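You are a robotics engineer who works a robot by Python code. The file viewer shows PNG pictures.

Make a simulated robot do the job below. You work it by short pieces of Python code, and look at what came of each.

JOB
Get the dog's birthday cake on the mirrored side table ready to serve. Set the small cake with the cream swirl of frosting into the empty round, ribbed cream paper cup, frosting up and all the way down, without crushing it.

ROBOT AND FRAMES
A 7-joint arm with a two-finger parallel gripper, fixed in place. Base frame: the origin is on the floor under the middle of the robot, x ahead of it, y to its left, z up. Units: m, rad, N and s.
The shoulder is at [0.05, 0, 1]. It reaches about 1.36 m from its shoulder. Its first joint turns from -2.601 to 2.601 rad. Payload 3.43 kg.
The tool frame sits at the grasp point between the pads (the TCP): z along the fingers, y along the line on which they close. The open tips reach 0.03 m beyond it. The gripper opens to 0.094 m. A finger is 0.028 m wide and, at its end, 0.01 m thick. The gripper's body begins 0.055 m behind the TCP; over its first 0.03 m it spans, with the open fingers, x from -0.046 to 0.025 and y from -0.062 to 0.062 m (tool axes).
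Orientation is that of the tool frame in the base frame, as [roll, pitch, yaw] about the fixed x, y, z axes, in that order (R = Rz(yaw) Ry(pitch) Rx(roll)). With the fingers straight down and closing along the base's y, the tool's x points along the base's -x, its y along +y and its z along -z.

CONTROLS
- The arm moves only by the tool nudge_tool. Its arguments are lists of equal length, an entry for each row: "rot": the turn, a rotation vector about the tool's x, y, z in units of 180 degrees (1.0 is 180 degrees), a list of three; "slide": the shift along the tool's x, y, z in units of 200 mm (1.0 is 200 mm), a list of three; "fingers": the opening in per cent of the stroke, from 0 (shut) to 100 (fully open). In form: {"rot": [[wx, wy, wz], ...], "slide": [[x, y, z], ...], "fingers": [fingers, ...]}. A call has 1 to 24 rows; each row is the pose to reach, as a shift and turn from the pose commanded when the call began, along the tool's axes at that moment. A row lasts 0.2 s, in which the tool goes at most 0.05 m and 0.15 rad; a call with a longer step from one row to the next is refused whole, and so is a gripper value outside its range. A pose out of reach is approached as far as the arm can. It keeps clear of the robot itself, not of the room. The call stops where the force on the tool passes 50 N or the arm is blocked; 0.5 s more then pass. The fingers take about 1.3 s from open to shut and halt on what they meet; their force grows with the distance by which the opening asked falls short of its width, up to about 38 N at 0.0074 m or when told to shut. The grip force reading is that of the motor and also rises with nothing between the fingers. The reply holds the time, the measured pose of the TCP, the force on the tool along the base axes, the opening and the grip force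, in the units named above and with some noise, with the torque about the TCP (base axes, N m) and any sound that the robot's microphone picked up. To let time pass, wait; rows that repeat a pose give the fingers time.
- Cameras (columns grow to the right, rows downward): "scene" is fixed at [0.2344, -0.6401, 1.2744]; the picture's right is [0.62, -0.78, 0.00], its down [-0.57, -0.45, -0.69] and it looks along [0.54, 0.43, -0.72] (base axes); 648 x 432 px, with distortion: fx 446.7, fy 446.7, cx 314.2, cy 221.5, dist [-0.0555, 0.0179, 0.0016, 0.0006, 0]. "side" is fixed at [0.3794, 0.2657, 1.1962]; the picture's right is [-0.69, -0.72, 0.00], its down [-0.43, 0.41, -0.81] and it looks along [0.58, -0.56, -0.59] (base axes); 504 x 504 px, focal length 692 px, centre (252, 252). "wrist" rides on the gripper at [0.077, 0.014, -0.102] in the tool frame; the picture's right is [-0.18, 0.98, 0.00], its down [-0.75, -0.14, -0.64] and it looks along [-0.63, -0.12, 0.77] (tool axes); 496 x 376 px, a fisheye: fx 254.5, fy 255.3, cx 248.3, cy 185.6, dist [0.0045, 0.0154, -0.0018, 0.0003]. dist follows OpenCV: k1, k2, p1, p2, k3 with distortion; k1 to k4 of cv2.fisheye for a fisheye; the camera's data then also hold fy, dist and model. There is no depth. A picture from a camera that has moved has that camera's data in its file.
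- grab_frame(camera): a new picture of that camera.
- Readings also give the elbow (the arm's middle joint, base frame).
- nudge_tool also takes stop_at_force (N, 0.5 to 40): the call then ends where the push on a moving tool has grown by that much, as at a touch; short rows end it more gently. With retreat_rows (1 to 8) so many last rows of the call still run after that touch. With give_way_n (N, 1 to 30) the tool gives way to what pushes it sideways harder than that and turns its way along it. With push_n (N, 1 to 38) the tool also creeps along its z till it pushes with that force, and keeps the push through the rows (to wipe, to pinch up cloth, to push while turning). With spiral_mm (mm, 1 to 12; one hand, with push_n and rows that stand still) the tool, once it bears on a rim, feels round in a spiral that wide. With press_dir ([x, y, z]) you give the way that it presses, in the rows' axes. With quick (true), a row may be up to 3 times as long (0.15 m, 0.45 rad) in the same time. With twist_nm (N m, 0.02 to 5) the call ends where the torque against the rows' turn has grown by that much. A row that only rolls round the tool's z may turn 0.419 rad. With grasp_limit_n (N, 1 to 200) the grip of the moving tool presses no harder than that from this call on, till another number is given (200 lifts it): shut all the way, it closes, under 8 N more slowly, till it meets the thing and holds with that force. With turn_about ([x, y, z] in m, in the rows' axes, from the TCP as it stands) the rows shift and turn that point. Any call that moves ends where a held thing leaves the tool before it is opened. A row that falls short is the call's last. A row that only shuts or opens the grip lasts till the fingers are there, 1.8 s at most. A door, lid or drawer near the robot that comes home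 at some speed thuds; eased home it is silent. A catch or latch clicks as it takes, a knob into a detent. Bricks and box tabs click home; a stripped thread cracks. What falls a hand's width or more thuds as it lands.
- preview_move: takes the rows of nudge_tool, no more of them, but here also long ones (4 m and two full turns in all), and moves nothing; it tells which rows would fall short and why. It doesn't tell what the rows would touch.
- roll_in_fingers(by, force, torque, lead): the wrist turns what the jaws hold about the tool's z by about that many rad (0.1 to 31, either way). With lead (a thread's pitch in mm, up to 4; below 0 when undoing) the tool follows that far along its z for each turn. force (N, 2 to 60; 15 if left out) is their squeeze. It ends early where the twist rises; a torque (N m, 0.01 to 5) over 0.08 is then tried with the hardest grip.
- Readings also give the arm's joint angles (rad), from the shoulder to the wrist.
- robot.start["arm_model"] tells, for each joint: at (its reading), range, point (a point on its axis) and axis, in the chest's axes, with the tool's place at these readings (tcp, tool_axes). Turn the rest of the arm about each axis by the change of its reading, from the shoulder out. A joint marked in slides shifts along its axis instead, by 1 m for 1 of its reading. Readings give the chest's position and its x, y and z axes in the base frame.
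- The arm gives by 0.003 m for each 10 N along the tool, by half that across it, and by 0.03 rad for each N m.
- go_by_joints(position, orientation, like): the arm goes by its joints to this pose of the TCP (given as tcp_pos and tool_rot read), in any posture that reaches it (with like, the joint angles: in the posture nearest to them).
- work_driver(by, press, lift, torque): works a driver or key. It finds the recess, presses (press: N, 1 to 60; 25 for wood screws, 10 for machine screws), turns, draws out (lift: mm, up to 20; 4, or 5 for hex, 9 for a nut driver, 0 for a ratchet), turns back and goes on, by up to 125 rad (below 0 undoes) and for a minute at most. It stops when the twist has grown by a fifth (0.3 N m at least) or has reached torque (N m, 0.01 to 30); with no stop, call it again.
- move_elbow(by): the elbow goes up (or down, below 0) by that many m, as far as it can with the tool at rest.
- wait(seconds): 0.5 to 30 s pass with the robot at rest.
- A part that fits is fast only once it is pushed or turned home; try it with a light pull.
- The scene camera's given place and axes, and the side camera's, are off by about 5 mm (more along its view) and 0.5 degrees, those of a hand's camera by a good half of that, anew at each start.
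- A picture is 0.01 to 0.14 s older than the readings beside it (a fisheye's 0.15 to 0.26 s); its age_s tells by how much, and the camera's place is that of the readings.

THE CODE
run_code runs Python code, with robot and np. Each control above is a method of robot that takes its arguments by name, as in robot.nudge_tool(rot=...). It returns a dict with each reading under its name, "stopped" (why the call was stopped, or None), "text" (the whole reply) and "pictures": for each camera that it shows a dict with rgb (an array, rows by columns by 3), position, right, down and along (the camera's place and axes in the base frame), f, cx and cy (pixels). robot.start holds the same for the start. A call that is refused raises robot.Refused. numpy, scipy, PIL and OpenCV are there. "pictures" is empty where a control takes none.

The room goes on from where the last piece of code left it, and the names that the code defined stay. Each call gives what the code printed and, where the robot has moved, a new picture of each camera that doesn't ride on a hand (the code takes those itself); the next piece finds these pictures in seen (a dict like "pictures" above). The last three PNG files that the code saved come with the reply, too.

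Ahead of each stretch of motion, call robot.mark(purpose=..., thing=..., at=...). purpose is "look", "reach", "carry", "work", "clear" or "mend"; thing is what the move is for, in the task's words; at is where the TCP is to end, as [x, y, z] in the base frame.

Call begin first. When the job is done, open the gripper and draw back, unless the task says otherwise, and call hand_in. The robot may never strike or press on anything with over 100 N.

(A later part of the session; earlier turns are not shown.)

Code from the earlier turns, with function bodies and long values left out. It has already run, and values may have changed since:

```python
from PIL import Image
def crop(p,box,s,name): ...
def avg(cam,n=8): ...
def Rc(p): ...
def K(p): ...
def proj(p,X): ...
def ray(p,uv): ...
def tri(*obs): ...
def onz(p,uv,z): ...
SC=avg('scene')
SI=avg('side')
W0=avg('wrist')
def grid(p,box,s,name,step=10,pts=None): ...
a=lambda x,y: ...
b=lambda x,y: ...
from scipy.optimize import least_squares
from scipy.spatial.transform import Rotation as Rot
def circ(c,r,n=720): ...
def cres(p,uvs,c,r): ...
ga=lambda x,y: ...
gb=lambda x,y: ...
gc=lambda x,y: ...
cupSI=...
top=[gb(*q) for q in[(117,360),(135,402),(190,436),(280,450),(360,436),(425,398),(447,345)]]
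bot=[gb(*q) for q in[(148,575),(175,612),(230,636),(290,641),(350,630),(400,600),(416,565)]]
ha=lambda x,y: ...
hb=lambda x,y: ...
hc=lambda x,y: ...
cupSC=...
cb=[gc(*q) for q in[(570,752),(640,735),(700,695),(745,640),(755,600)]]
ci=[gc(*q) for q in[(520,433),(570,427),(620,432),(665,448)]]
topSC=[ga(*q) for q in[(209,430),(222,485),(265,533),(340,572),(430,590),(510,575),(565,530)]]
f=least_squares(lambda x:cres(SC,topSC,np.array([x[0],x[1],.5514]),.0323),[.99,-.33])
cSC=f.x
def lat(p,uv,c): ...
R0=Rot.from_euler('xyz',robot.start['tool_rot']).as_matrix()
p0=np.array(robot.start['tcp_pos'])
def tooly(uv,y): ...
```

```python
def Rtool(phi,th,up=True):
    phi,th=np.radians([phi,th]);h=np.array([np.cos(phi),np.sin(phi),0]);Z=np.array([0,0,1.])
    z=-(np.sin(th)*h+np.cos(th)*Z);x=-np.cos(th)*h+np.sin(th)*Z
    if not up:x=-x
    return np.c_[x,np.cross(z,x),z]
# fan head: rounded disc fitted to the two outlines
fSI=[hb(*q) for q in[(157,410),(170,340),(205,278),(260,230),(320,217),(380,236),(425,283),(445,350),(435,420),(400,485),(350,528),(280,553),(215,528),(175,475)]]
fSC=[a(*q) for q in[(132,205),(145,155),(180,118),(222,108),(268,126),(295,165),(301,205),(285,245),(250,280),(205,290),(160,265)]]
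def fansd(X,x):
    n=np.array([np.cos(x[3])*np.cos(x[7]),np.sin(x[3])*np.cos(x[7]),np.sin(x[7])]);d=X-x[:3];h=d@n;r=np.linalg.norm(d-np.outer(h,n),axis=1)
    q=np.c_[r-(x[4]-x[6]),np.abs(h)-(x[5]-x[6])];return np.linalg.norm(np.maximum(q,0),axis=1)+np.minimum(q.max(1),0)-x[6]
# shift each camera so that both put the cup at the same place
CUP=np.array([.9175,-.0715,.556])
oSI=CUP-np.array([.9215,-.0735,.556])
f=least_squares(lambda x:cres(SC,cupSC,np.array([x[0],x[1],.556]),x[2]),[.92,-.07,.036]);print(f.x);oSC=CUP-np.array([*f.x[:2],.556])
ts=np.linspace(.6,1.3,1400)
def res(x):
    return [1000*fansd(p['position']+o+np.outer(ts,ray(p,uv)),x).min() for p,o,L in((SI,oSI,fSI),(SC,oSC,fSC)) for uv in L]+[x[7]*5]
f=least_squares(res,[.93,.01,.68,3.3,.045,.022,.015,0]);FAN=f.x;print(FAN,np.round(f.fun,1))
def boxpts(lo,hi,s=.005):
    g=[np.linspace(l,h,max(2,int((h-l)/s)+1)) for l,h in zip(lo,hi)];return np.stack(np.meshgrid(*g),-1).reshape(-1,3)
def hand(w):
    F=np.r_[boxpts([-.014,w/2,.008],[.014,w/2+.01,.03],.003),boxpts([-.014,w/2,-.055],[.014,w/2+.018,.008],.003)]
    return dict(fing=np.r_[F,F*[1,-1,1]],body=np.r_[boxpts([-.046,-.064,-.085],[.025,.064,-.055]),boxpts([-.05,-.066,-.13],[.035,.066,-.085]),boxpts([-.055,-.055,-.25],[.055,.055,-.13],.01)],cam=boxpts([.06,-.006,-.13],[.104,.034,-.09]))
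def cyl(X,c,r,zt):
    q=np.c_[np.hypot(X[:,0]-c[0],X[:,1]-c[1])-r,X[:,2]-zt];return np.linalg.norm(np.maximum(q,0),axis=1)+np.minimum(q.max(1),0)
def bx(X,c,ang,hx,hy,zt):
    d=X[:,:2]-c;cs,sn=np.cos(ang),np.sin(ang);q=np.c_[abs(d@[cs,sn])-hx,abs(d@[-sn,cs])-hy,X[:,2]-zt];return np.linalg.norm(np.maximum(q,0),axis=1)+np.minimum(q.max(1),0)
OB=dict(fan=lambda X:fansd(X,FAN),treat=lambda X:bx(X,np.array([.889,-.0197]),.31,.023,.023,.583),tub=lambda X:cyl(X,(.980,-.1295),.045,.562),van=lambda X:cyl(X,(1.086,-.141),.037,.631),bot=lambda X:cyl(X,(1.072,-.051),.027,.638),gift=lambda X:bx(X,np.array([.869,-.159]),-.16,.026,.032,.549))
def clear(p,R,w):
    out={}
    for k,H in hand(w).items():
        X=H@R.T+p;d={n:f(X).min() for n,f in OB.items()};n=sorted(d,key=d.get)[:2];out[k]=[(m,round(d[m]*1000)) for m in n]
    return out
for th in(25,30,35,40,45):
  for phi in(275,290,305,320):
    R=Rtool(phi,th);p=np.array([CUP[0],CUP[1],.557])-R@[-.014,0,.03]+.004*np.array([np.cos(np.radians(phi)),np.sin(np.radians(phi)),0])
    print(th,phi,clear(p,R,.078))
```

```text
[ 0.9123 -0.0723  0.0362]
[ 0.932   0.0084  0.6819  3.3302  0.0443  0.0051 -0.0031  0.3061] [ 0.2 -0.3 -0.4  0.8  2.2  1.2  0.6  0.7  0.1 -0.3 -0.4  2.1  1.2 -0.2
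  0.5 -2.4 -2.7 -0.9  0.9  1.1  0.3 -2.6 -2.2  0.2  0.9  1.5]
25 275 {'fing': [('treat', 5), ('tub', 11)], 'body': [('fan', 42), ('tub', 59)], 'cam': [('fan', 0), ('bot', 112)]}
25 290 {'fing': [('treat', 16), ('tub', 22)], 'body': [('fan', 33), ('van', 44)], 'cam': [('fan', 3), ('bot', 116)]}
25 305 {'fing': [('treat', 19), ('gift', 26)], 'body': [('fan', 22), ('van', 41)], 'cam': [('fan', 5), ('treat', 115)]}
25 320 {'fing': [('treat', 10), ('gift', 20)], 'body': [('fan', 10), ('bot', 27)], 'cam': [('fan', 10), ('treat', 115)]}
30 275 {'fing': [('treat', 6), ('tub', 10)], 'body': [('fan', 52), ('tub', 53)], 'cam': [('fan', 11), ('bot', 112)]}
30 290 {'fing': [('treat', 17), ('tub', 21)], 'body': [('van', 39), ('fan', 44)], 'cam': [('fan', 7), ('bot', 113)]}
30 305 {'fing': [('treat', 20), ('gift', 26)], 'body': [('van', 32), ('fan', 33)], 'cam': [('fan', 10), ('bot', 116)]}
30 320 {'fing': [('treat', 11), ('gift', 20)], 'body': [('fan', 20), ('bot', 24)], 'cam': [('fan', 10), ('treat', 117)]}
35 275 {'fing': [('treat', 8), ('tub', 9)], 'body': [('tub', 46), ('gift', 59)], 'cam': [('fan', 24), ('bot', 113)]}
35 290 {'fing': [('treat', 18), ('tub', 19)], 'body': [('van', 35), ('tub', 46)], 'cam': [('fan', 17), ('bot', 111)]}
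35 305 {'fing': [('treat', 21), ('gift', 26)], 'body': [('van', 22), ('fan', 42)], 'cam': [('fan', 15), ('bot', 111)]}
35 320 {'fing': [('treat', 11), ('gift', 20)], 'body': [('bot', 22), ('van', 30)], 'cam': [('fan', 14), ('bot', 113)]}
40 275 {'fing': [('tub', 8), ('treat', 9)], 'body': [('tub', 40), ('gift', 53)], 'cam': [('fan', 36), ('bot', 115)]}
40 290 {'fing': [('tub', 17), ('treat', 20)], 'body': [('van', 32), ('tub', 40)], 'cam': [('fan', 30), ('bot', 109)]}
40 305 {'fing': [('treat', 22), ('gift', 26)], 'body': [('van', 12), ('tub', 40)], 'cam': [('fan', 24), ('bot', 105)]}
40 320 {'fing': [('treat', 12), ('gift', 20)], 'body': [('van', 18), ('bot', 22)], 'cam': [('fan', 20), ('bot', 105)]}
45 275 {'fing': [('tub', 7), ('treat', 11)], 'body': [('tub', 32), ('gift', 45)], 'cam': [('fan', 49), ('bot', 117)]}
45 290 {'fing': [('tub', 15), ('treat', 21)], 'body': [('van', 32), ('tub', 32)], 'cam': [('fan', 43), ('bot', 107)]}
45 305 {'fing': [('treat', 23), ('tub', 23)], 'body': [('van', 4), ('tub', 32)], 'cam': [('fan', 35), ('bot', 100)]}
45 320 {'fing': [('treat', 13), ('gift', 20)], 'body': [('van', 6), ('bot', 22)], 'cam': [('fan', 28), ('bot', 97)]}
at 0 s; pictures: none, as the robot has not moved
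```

```python
f=least_squares(res,[.93,.01,.68,3.3,.045,.022,.015,0.1],bounds=([0,-1,0,0,.03,.012,.005,-1],[2,1,1,7,.06,.035,.025,1]));FAN=f.x;print(FAN,np.round(f.fun,1))
cmd_p=np.array([.4802,-.6005,.7686]);cmd_R=np.diag([-1.,1,-1])
def rows(poses,fing):
    fing=[float(x) for x in (np.full(len(poses),fing) if np.isscalar(fing) else fing)]
    return dict(rot=[(Rot.from_matrix(cmd_R.T@R).as_rotvec()/np.pi).tolist() for p,R in poses],slide=[(cmd_R.T@(p-cmd_p)/.2).tolist() for p,R in poses],fingers=fing)
def ease(n): t=np.arange(1,n+1)/n;return (1-np.cos(np.pi*t))/2
def slerp(A,B,s): return A@Rot.from_rotvec(s*Rot.from_matrix(A.T@B).as_rotvec()).as_matrix()
def line(p,R,n): return [(cmd_p+s*(p-cmd_p),slerp(cmd_R,R,s)) for s in ease(n)]
def run(poses,fing,**kw):
    global cmd_p,cmd_R
    r=robot.nudge_tool(**rows(poses,fing),**kw);print(r['text'])
    if r['stopped']: cmd_p=np.array(r['tcp_pos']);cmd_R=Rot.from_euler('xyz',r['tool_rot']).as_matrix()
    else: cmd_p,cmd_R=poses[-1][0].copy(),poses[-1][1].copy()
    print('err',np.array(r['tcp_pos'])-cmd_p,Rot.from_matrix(Rot.from_euler('xyz',r['tool_rot']).as_matrix()@cmd_R.T).as_rotvec())
    return r
def hv(phi): return np.array([np.cos(np.radians(phi)),np.sin(np.radians(phi)),0])
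TH=42
CAKE=np.array([.997,-.329])
Rg=Rtool(290,TH);pg=np.array([*CAKE,.545])+.002*hv(290)-Rg@[-.014,0,.03]
pre=pg-.035*Rg[:,2]+[0,0,.055]
print(pg,pre)
path=line(pre,Rg,20)
print(min(cyl(H@R.T+p,CAKE,.045,.61).min() for p,R in path for H in hand(.094).values()))
print(robot.preview_move(**rows(path+[(pg,Rg)],100))['text'])
R=Rtool(290,TH);p=np.array([CUP[0],CUP[1],.557])-R@[-.014,0,.03]+.002*hv(290);print(clear(p,R,.078),clear(p+[0,0,.055],R,.066))
```

```text
[0.9321 0.0082 0.682  3.3144 0.0449 0.0137 0.0145 0.3578] [ 0.1 -1.1 -1.   0.9  1.7  1.6  1.1  0.2 -1.  -1.2 -0.4  2.5  1.9  0.3
  1.2 -2.1 -2.8 -1.2  1.   1.3  0.6 -2.7 -2.7  0.4  1.2  1.8]
[ 1.001  -0.34    0.5767] [ 1.009  -0.362   0.6577]
0.017622439878206237
every row is in reach
{'fing': [('tub', 18), ('treat', 19)], 'body': [('van', 32), ('tub', 37)], 'cam': [('fan', 34), ('bot', 108)]} {'fing': [('fan', 30), ('treat', 47)], 'body': [('van', 50), ('fan', 57)], 'cam': [('fan', 73), ('bot', 145)]}
at 0 s; pictures: scene, side
```

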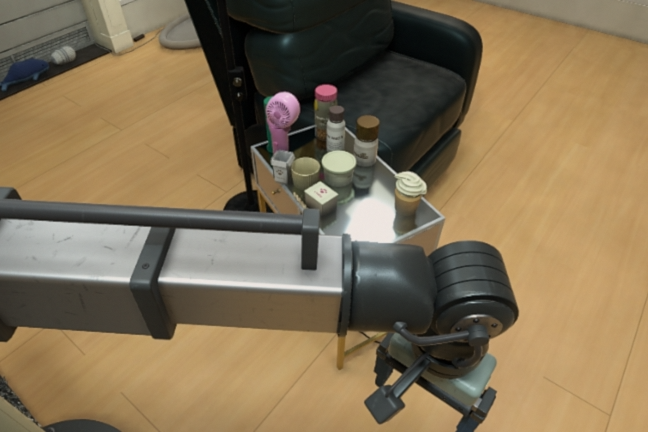

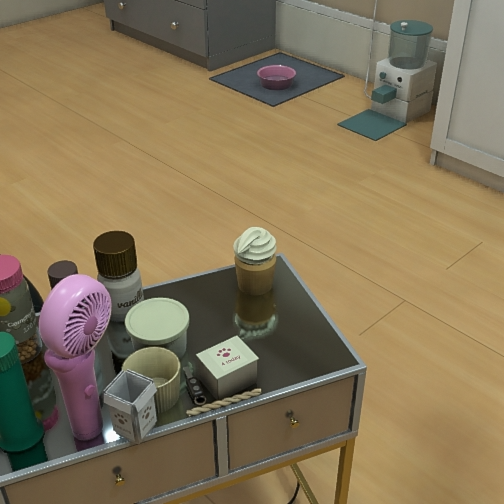

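```python
robot.mark(purpose='reach',thing='small cake with the cream swirl of frosting',at=pg.tolist())
r=run(path,100)
W1=avg('wrist');SC1=avg('scene');SI1=avg('side');pose1=(cmd_p.copy(),cmd_R.copy())
def tips(p,R,w): return np.array([[sx*.014,sy*(w/2+t),.03] for sx in(-1,1) for sy in(-1,1) for t in(0,.01)])@R.T+p
T=tips(cmd_p,cmd_R,.094)
grid(W1,(0,0,496,376),2.4,'a.png',20,proj(W1,np.r_[T,circ([*CAKE,.573],.033,40)]))
grid(SC1,(370,110,480,230),8,'b.png',10,proj(SC1,T));grid(SI1,(195,140,335,305),6,'c.png',10,proj(SI1,T))
```

```text
time: 4.3
tcp_pos: [1.0091, -0.3621, 0.6579]
tool_rot: [-3.142, -0.733, 1.921]
wrist_force: [1.3, -0.3, 0.7]
torque: [-0.01, -0.02, 0.01]
width: 0.0939
finger_force: 0.1
joint angles: [0.452, 1.4, 0.318, 0.318, 0.518, -1.925, 0.819]
elbow: [0.9643, -0.44, 0.8234]
joints allow a turn about the tool's z of: [2.094, -0.524]
chest position: [-0.0, 0.0006, 0.9994]
chest axes: [[1.0, 0.0, 0.0], [0.0, 1.0, 0.0], [0.0, 0.0, 1.0]]
err [ 0.0001 -0.0001  0.0002] [ 0.0001 -0.0003  0.0009]
at 4 s; pictures: scene, side, a.png, b.png, c.png
```

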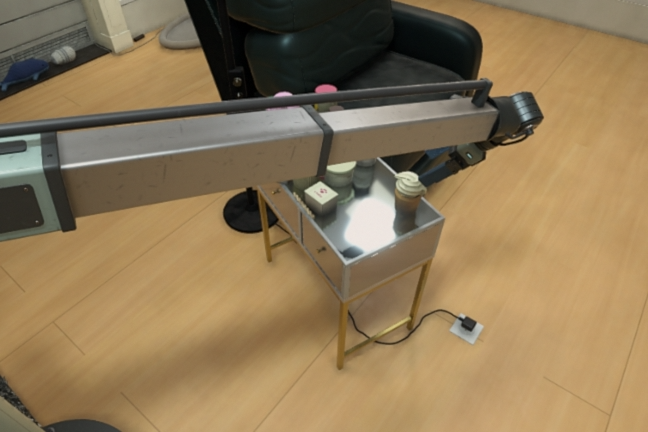

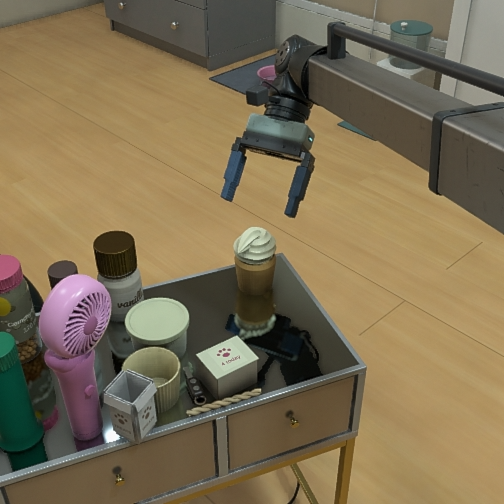

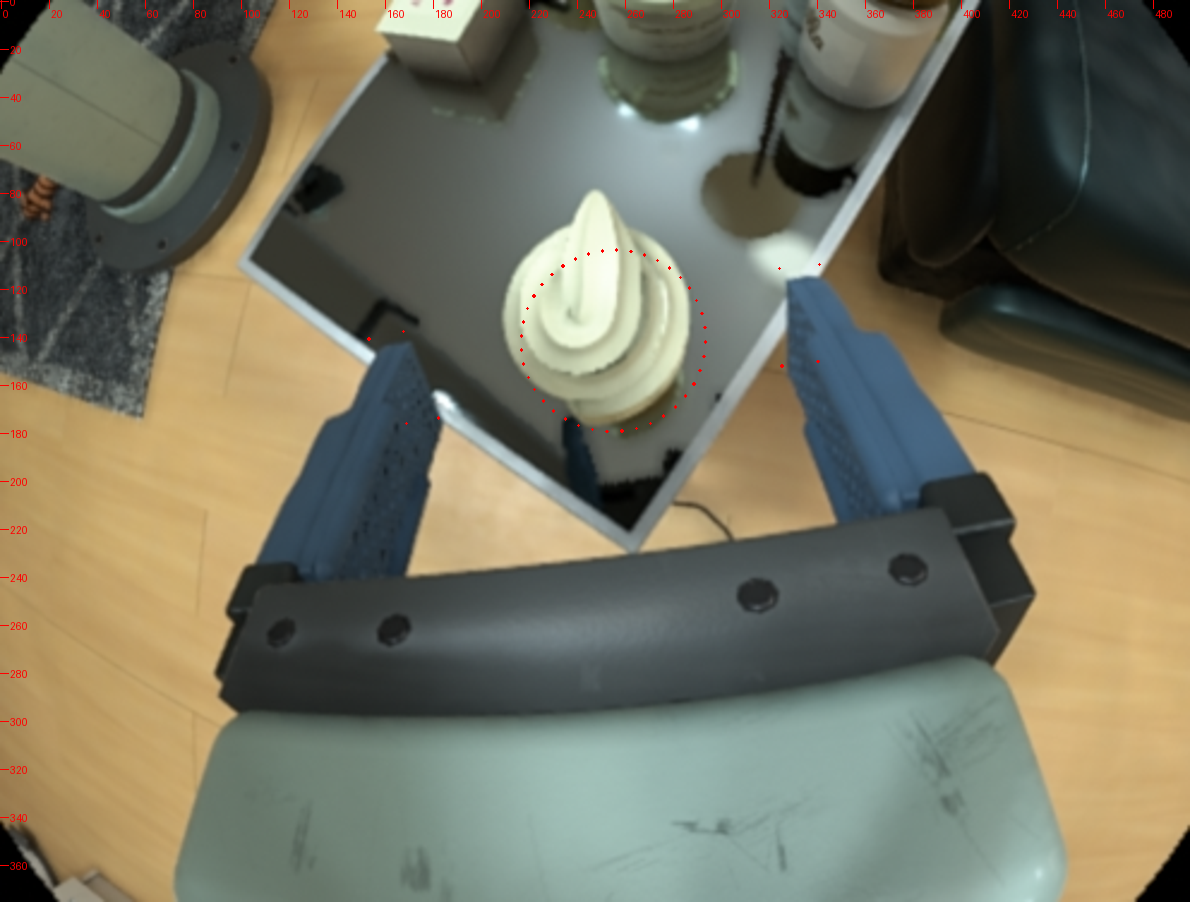

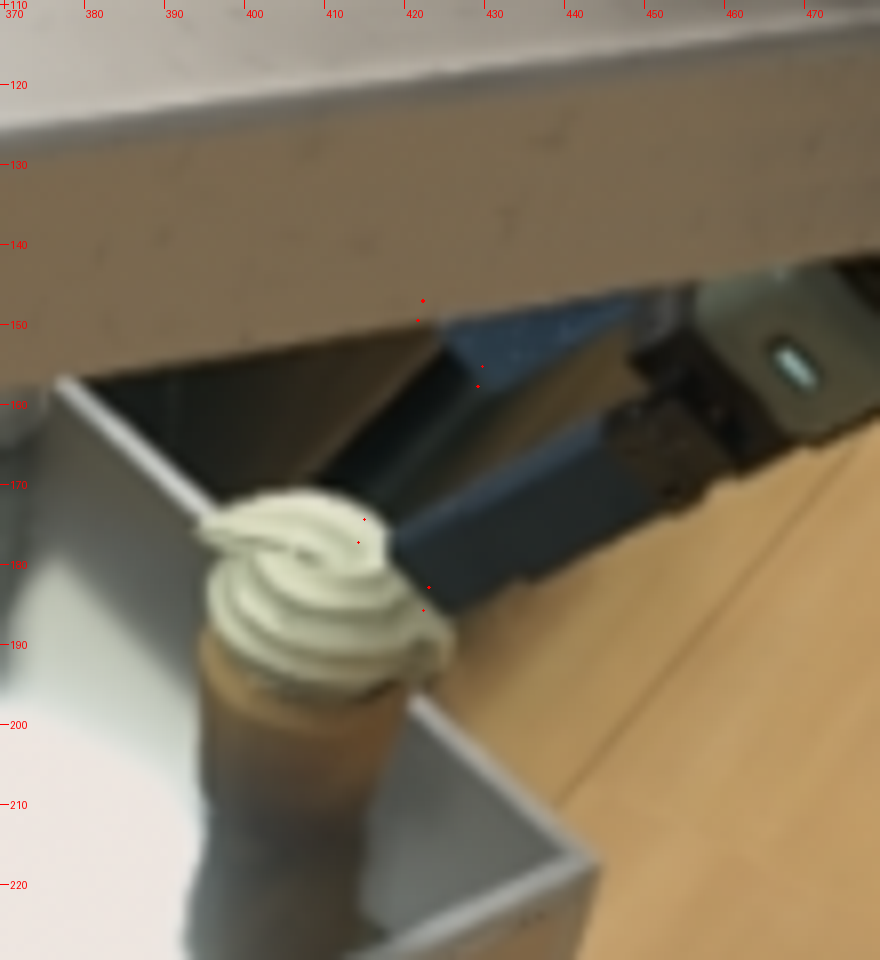

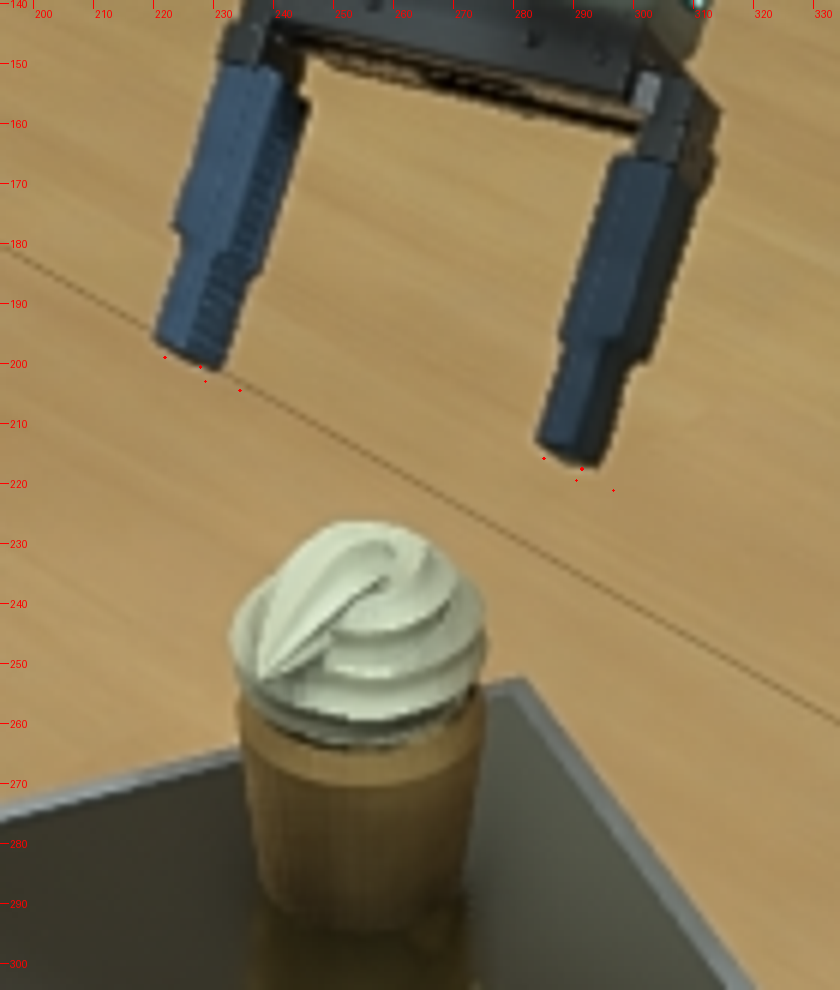

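```python
def sheet(items,name,s=14,h=12,cols=3):
    ims=[grid(p,(int(u)-h,int(v)-h,int(u)+h,int(v)+h),s,None,5,[(u,v)]) for p,(u,v) in items]
    w=2*h*s;S=Image.new('RGB',(w*cols,w*-(-len(ims)//cols)))
    for i,m in enumerate(ims):S.paste(m,(i%cols*w,i//cols*w))
    S.save(name)
sheet([(W1,(263.5,230)),(SC1,(444.5,217.3)),(SI1,(281,252.3)),(W1,(99,109.5)),(SC1,(346,264)),(SI1,(366.5,366.5)),(W0,(408.5,181)),(W1,(156.5,12)),(W1,(190.5,17))],'a.png')
grid(W1,(195,70,305,190),9,'b.png')
sheet([(W1,(170.3,142.3)),(W1,(184.3,176)),(W1,(327.5,116.3)),(W1,(327.7,153.5)),(SI1,(231,201.5)),(SI1,(219.8,196.2)),(SI1,(283.5,213.2)),(SI1,(294,217.6)),(SC1,(431,158.8))],'c.png')
```

```text
at 4 s; pictures: a.png, b.png, c.png
```

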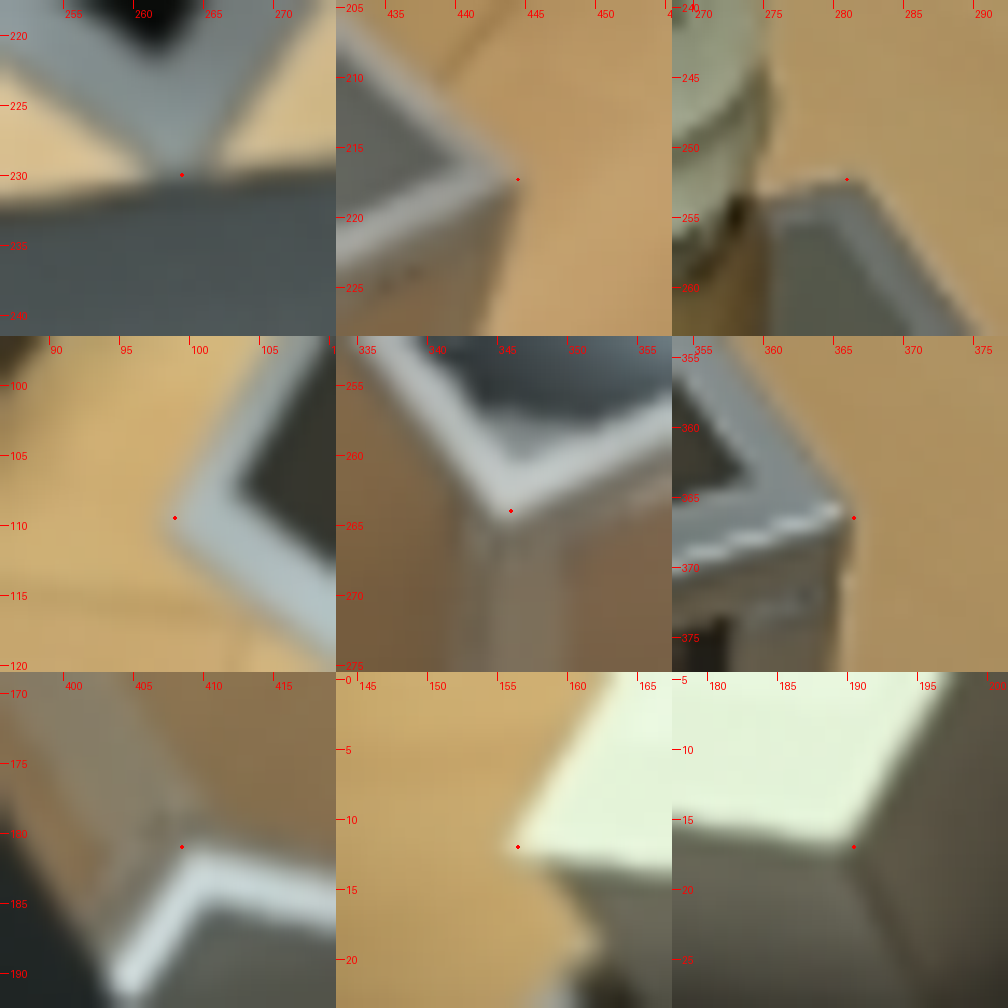

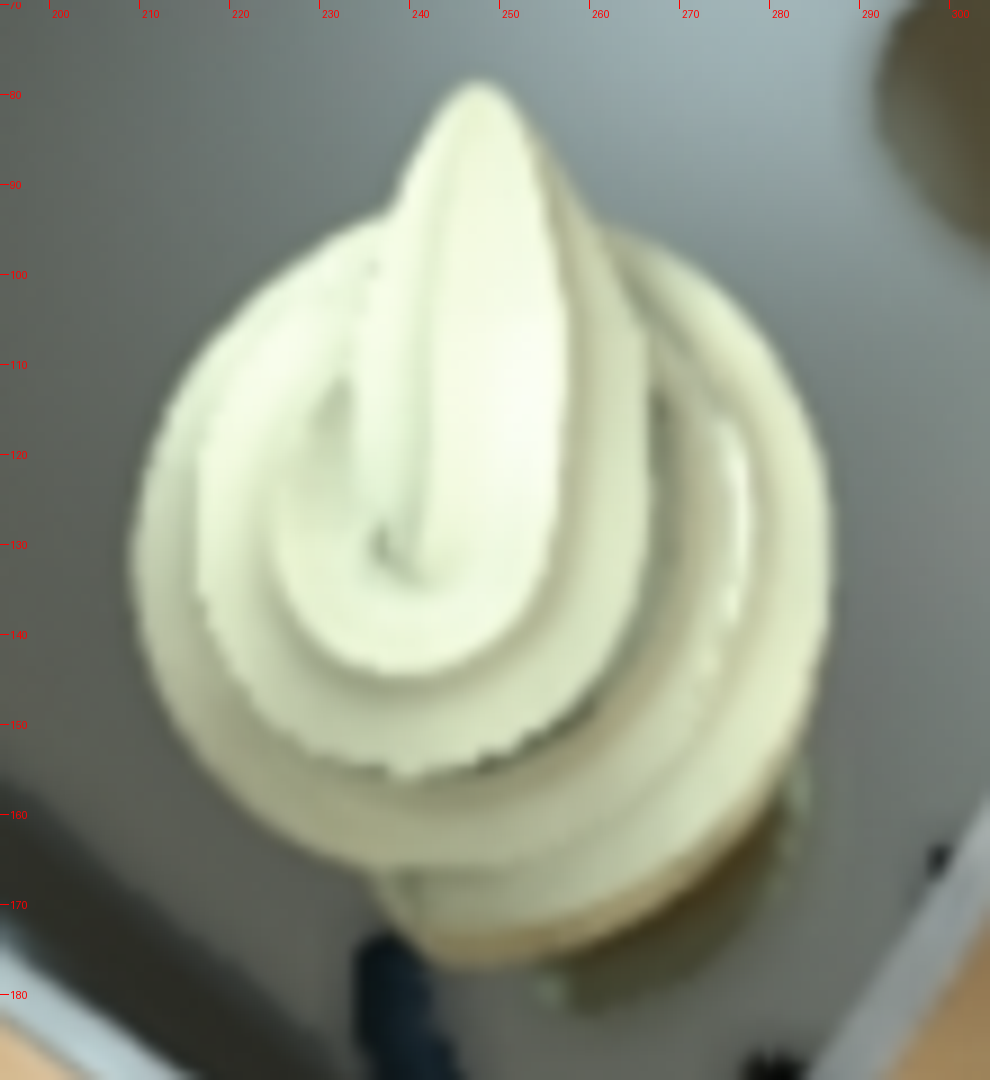

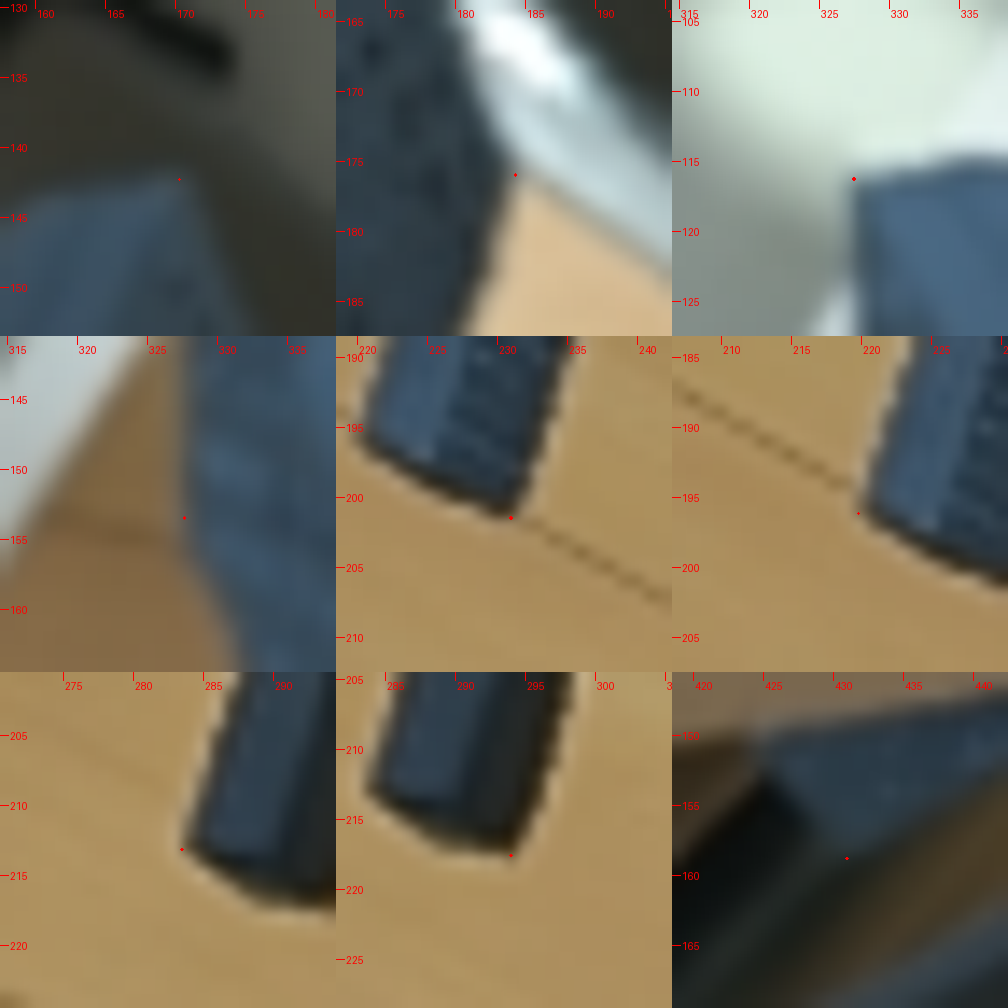

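```python
wb=lambda x,y:(195+x/9-.5,70+y/9-.5)
pose0=(np.array([.4802,-.6005,.7686]),np.diag([-1.,1,-1]))
wp=pose1[1].T@(W1['position']-pose1[0]);wR=Rot.from_matrix(Rc(W1)@pose1[1]).as_matrix();print(wp,pose0[1].T@(W0['position']-pose0[0]))
def adj(p,x,pose=None):
    q=dict(p);D=Rot.from_rotvec(x[3:]).as_matrix()
    if pose is None: q['position']=p['position']+x[:3];M=Rc(p)@D.T
    else: q['position']=pose[0]+pose[1]@(wp+x[:3]);M=wR@D.T@pose[1].T
    q['right'],q['down'],q['along']=M;return q
WV={'W0':(W0,pose0),'W1':(W1,pose1)}
PT={'cA':dict(SC=(440,216),SI=(279.6,255),W1=(261.6,222.3)),'cB':dict(SC=(345.7,260.8),SI=(359.3,364.2),W1=(103,107.5),W0=(410.3,185)),
'box1':dict(SC=ha(602,461),SI=gc(907,219)),'box2':dict(SC=ha(786,594),SI=b(628,503),W0=hc(447,477),W1=(190,16.8)),'box3':dict(SC=ha(623,696),SI=b(716,595),W1=(155.6,12.4),W0=hc(513,368)),'box4':dict(SC=ha(441,561),SI=b(550,676),W0=hc(632,360)),
'tub':dict(SC=ha(790,262),SI=hb(629,398),W0=hc(504,613)),'van':dict(SC=a(641,258),SI=hb(457,88),W0=hc(448,893)),'tip':dict(SC=ga(203,228),SI=gb(147,306),W1=wb(478,79)),'bot':dict(SC=a(484,198),SI=hb(249,196))}
# fingertip corners: camera, pose, width, sx, sy, outer, pixel
FT=[('W1',pose1,.094,1,-1,0,(170.5,141.8)),('W1',pose1,.094,-1,-1,0,(184.3,176)),('W1',pose1,.094,1,1,0,(327.3,115.9)),('W1',pose1,.094,-1,1,0,(327.7,154.5)),
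('SI',pose1,.094,-1,1,0,(231.2,201.6)),('SI',pose1,.094,1,1,1,(219.7,196.2)),('SI',pose1,.094,1,-1,0,(283.4,213.2)),('SI',pose1,.094,-1,-1,1,(294.3,217.8)),('SC',pose1,.094,-1,1,0,(431,158.8)),('SC',pose1,.094,1,1,0,(423.8,150.6)),('SC',pose1,.094,1,-1,1,(417.8,178)),('SC',pose1,.094,-1,-1,1,(425,186.6))]
def cams(x):
    C={'SC':adj(SC,x[:6]),'SI':adj(SI,x[6:12])}
    for k,(p,po) in WV.items(): C[k]=adj(p,x[12:18],po)
    return C
def bres(x):
    C=cams(x);o=list(x[:18]/np.repeat([.006,.009,.006,.009,.003,.005],3));hw,zt,tk=x[18:21];o+=[(hw-.0135)/.001,(zt-.029)/.0015,(tk-.0095)/.001]
    ck=x[21:27];cp=x[27:31]
    o+=list(np.array(cres(C['SI'],top,ck[:3],ck[3])+cres(C['SI'],bot,np.array([*ck[:2],ck[4]]),ck[5])+cres(C['SI'],cupSI,cp[:3],cp[3]))/1.)
    o+=list(np.array(cres(C['SC'],topSC,ck[:3],ck[3])+cres(C['SC'],cupSC,cp[:3],cp[3]))/1.5)
    Xs=x[31:].reshape(-1,3)
    o+=[(Xs[0,2]-Xs[1,2])/.0003,(Xs[0,2]-ck[4])/.0015]+list((Xs[3:6,2]-Xs[2,2])/.0005)
    for X,ob in zip(Xs,PT.values()):
        for k,uv in ob.items(): o+=list((proj(C[k],X)[0]-uv)/.5)
    for k,po,w,sx,sy,ou,uv in FT: o+=list((proj(C[k],po[0]+po[1]@[sx*hw,sy*(w/2+ou*tk),zt])[0]-uv)/.6)
    return np.array(o)
def bundle():
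    C=cams(np.zeros(18))
    x0=np.r_[np.zeros(18),.0135,.029,.0095,.997,-.329,.551,.032,.5,.027,*CUP,.036,np.concatenate([tri(*[(C[k],uv) for k,uv in ob.items()])[0] for ob in PT.values()])]
    f=least_squares(bres,x0,x_scale=.001);x=f.x;sd=np.sqrt(np.diag(np.linalg.inv(f.jac.T@f.jac)))
    print('rms',np.sqrt(np.mean(f.fun**2)),abs(f.fun).max());print(x[:18].reshape(3,6));print('finger',x[18:21],sd[18:21]);print('cake',x[21:27],sd[21:27]);print('cup',x[27:31],sd[27:31])
    for n,X in zip(PT,x[31:].reshape(-1,3)):print(n,X)
    return x
XB=bundle();C=cams(XB)
for q in[(130,560),(175,395),(300,260),(640,238),(770,350),(833,530),(800,750),(650,910),(480,968),(365,875),(230,795),(150,670)]:
    X=onz(C['W1'],wb(*q),XB[23]+.02);v=X[:2]-XB[21:23];print(round(np.degrees(np.arctan2(v[1],v[0]))%360),round(np.hypot(*v),4))
for z in(.5,.502,.504,.506,.508):
    print(z,np.round(cres(C['SI'],cb,np.array([*XB[27:29],z]),0),1),np.round(cres(C['SI'],ci,np.array([*XB[27:29],z]),0),1))
```

```text
[ 0.0765  0.0145 -0.1019] [ 0.0775  0.014  -0.1029]
rms 0.5613851761464888 1.9200728208848261
[[ 0.0035  0.0051 -0.0043  0.0096  0.0007 -0.0063]
 [ 0.0002  0.0014 -0.0003  0.0058 -0.002  -0.0088]
 [ 0.0028  0.0001 -0.0001  0.0075 -0.0072  0.0058]]
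finger [0.0134 0.0283 0.0095] [0.0002 0.0012 0.0006]
cake [ 0.987  -0.3231  0.5602  0.0318  0.5095  0.0268] [0.0009 0.001  0.0014 0.0006 0.0015 0.0007]
cup [ 0.9137 -0.069   0.5623  0.0359] [0.0012 0.0013 0.0014 0.0003]
cA [ 1.0121 -0.4047  0.509 ]
cB [ 0.763  -0.3042  0.5089]
box1 [ 0.8985 -0.1285  0.5535]
box2 [ 0.8869 -0.1911  0.5535]
box3 [ 0.8354 -0.182   0.5533]
box4 [ 0.846  -0.1197  0.5536]
tub [ 0.9763 -0.1271  0.5658]
van [ 1.081  -0.1405  0.6349]
tip [ 0.9813 -0.2825  0.5943]
bot [ 1.0688 -0.0511  0.6425]
192 0.0321
162 0.0325
131 0.0336
73 0.0345
45 0.0342
14 0.0342
340 0.0364
309 0.0379
284 0.0391
266 0.0318
238 0.0316
212 0.0317
0.5 [22.8 24.5 26.1 29.  30.4] [40.7 41.  40.4 39. ]
0.502 [24.6 26.  27.2 29.4 30.4] [38.8 39.1 38.6 37.4]
0.504 [26.3 27.6 28.3 29.9 30.4] [36.8 37.2 36.8 35.8]
0.506 [28.1 29.2 29.5 30.5 30.6] [34.9 35.3 35.  34.2]
0.508 [29.8 30.8 30.8 31.2 30.9] [33.  33.4 33.3 32.7]
at 4 s; pictures: none, as the robot has not moved
```

```python
CAKE=XB[21:23].copy();CORN=np.array([-XB[18],0,XB[19]])
pg=np.array([*CAKE,XB[23]-.005])+.001*hv(20)-Rg@CORN
print(pg)
robot.mark(purpose='reach',thing='small cake with the cream swirl of frosting',at=pg.tolist())
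r=run(line(pg,Rg,7),np.linspace(100,88,7))
W2=avg('wrist');SC2=avg('scene');SI2=avg('side');pose2=(cmd_p.copy(),cmd_R.copy());w2=r['width']
def tips(p,R,w): return np.array([[sx*XB[18],sy*(w/2+t),XB[19]] for sx in(-1,1) for sy in(-1,1) for t in(0,XB[20])])@R.T+p
aW=lambda p,po:adj(p,XB[12:18],po);aSC=lambda p:adj(p,XB[:6]);aSI=lambda p:adj(p,XB[6:12])
T=np.r_[tips(cmd_p,cmd_R,w2),circ(XB[21:24],XB[24],30)]
grid(W2,(130,60,380,260),4.4,'a.png',20,proj(aW(W2,pose2),T))
grid(SC2,(380,145,470,230),10,'b.png',10,proj(aSC(SC2),T));grid(SI2,(200,180,320,305),8,'c.png',10,proj(aSI(SI2),T))
```

```text
[ 0.991  -0.3311  0.5852]
time: 6.3
tcp_pos: [0.9918, -0.3304, 0.5864]
tool_rot: [3.139, -0.734, 1.923]
wrist_force: [-0.4, 0.6, 0.0]
torque: [-0.04, 0.02, 0.01]
width: 0.0817
finger_force: 0.2
joint angles: [0.433, 1.33, 0.311, 0.311, 0.517, -1.857, 0.798]
elbow: [0.9517, -0.4177, 0.7602]
joints allow a turn about the tool's z of: [2.094, -0.524]
chest position: [-0.0, 0.0006, 0.9994]
chest axes: [[1.0, 0.0, 0.0], [0.0, 1.0, 0.0], [0.0, 0.0, 1.0]]
err [0.0008 0.0007 0.0012] [ 0.0016 -0.0015  0.0014]
at 6 s; pictures: scene, side, a.png, b.png, c.png
```

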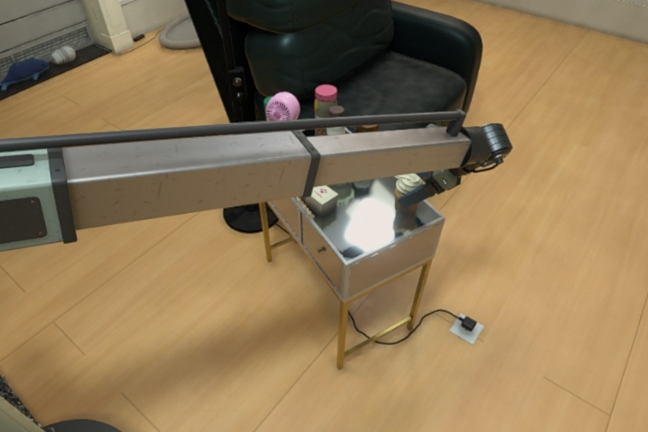

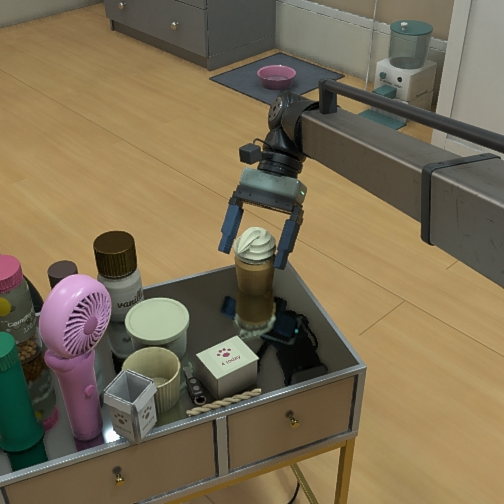

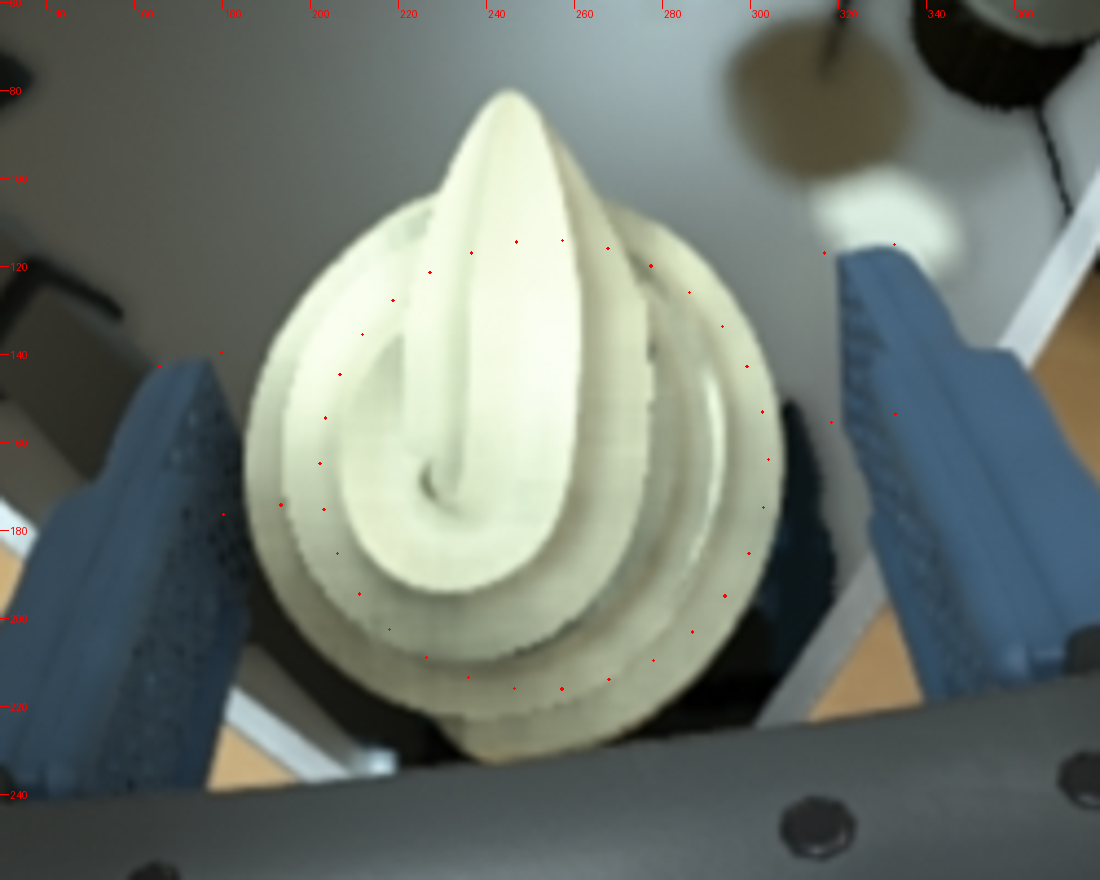

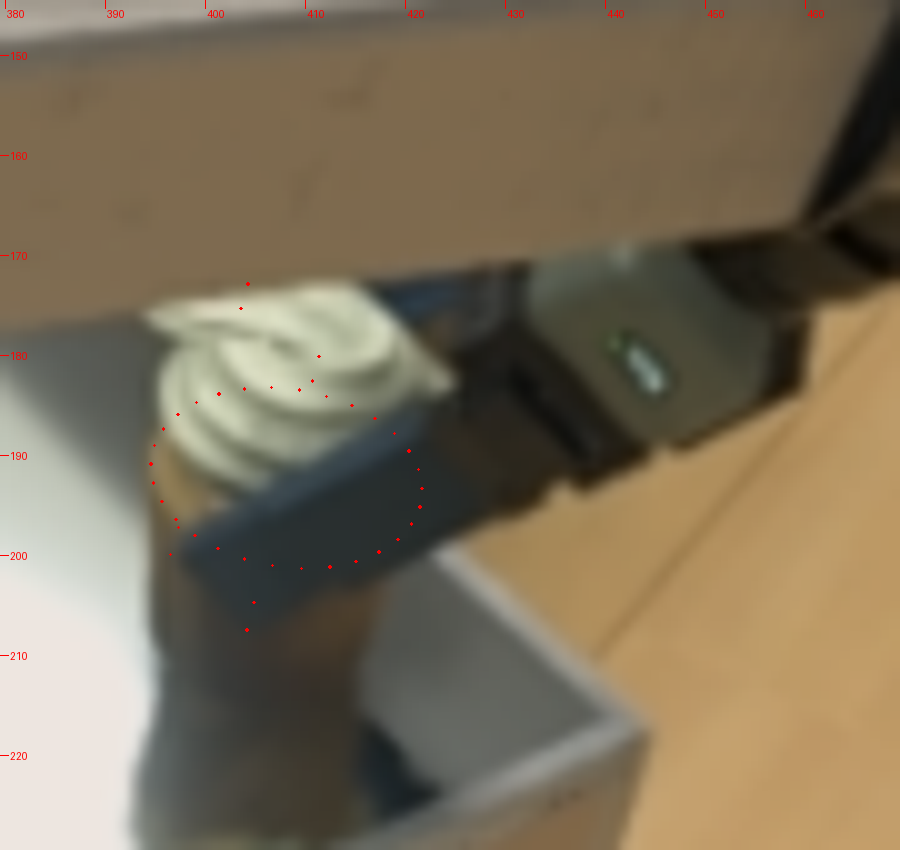

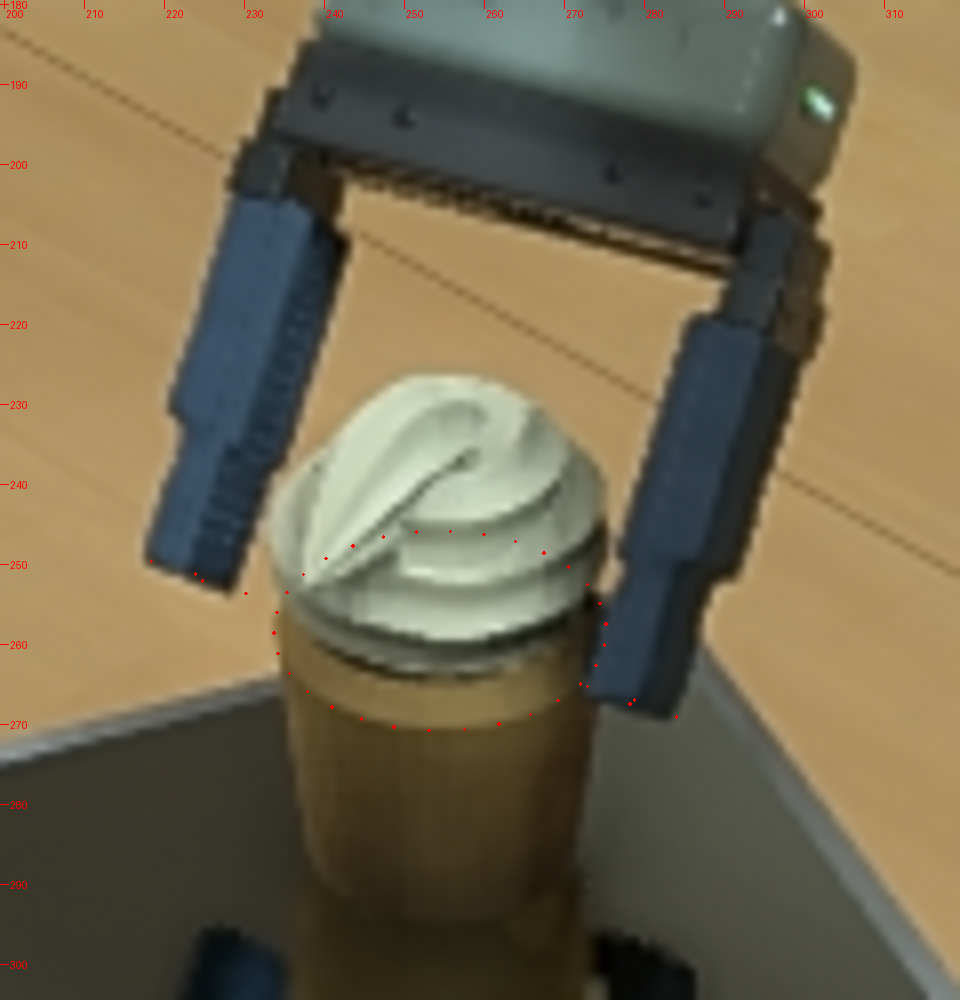

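```python
wa=lambda x,y:(130+x/4.4-.5,60+y/4.4-.5)
A1,A2=aW(W1,pose1),aW(W2,pose2)
for n,u,v in[('tip',wb(478,79),wa(510,89)),('left',wb(130,560),wa(245,470)),('right',wb(833,530),wa(785,455)),('dimple',wb(380,548),wa(429,483)),('notch',wb(365,872),wa(427,715))]:
    X,e=tri((A1,u),(A2,v));print(n,X,Rg.T@(X-pg),e)
print(tri((A1,wb(478,79)),(A2,wa(510,89)),(C['SI'],gb(147,306))))
print(robot.grab_frame(camera='wrist')['text'])
```

```text
tip [ 1.0372 -0.3871  0.8361] [ 0.1171  0.0243 -0.2323] [array([0.6, 0.8]), array([-0.2, -0.3])]
left [ 0.9631 -0.3336  0.6038] [ 0.0179 -0.027  -0.009 ] [array([-0.6, -0.4]), array([0.9, 0.6])]
right [ 1.0192 -0.3177  0.587 ] [0.0034 0.0311 0.0006] [array([-1.7,  1. ]), array([ 2.7, -1.6])]
dimple [ 0.986  -0.3313  0.6146] [ 0.0209 -0.0048 -0.0208] [array([-1.4, -0.4]), array([2.5, 0.6])]
notch [ 0.9863 -0.3553  0.5944] [-0.0095 -0.0126 -0.021 ] [array([-1.2, -0.2]), array([1.9, 0.3])]
(array([ 0.9804, -0.283 ,  0.5945]), [array([-1.5,  0.6]), array([ 2.6, -1.2]), array([ 0.1, -0. ])])
taken
at 6 s; pictures: none, as the robot has not moved
```

```python
r=run([(cmd_p,cmd_R)]*3,0,grasp_limit_n=3)
F_before=np.array(r['wrist_force']);print([k for k in r])
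W3=avg('wrist');SC3=avg('scene');SI3=avg('side');pose3=(cmd_p.copy(),cmd_R.copy());w3=r['width']
T=np.r_[tips(cmd_p,cmd_R,w3),circ(XB[21:24],XB[24],30),circ([*XB[21:23],XB[25]],XB[26],30)]
grid(W3,(130,60,380,260),4.4,'a.png',20,proj(aW(W3,pose3),T))
grid(SC3,(380,145,470,230),10,'b.png',10,proj(aSC(SC3),T));grid(SI3,(200,180,320,305),8,'c.png',10,proj(aSI(SI3),T))
```

```text
time: 10.6
tcp_pos: [0.9915, -0.3304, 0.5868]
tool_rot: [-3.14, -0.736, 1.923]
wrist_force: [-0.6, 0.8, 0.2]
mean force: [-0.15, -0.15, 0.1]
torque: [0.01, 0.03, -0.02]
width: 0.0464
finger_force: 4.4
joint angles: [0.433, 1.332, 0.311, 0.311, 0.517, -1.861, 0.799]
elbow: [0.9473, -0.4166, 0.7584]
joints allow a turn about the tool's z of: [2.094, -0.524]
chest position: [-0.0, 0.0006, 0.9994]
chest axes: [[1.0, 0.0, 0.0], [0.0, 1.0, 0.0], [0.0, 0.0, 1.0]]
err [0.0005 0.0007 0.0016] [0.0024 0.0021 0.0042]
['stopped', 'text', 'time', 'tcp_pos', 'tool_rot', 'wrist_force', 'mean force', 'torque', 'width', 'finger_force', 'joint angles', 'elbow', "joints allow a turn about the tool's z of", 'chest position', 'chest axes', 'pictures']
at 11 s; pictures: scene, side, a.png, b.png, c.png
```

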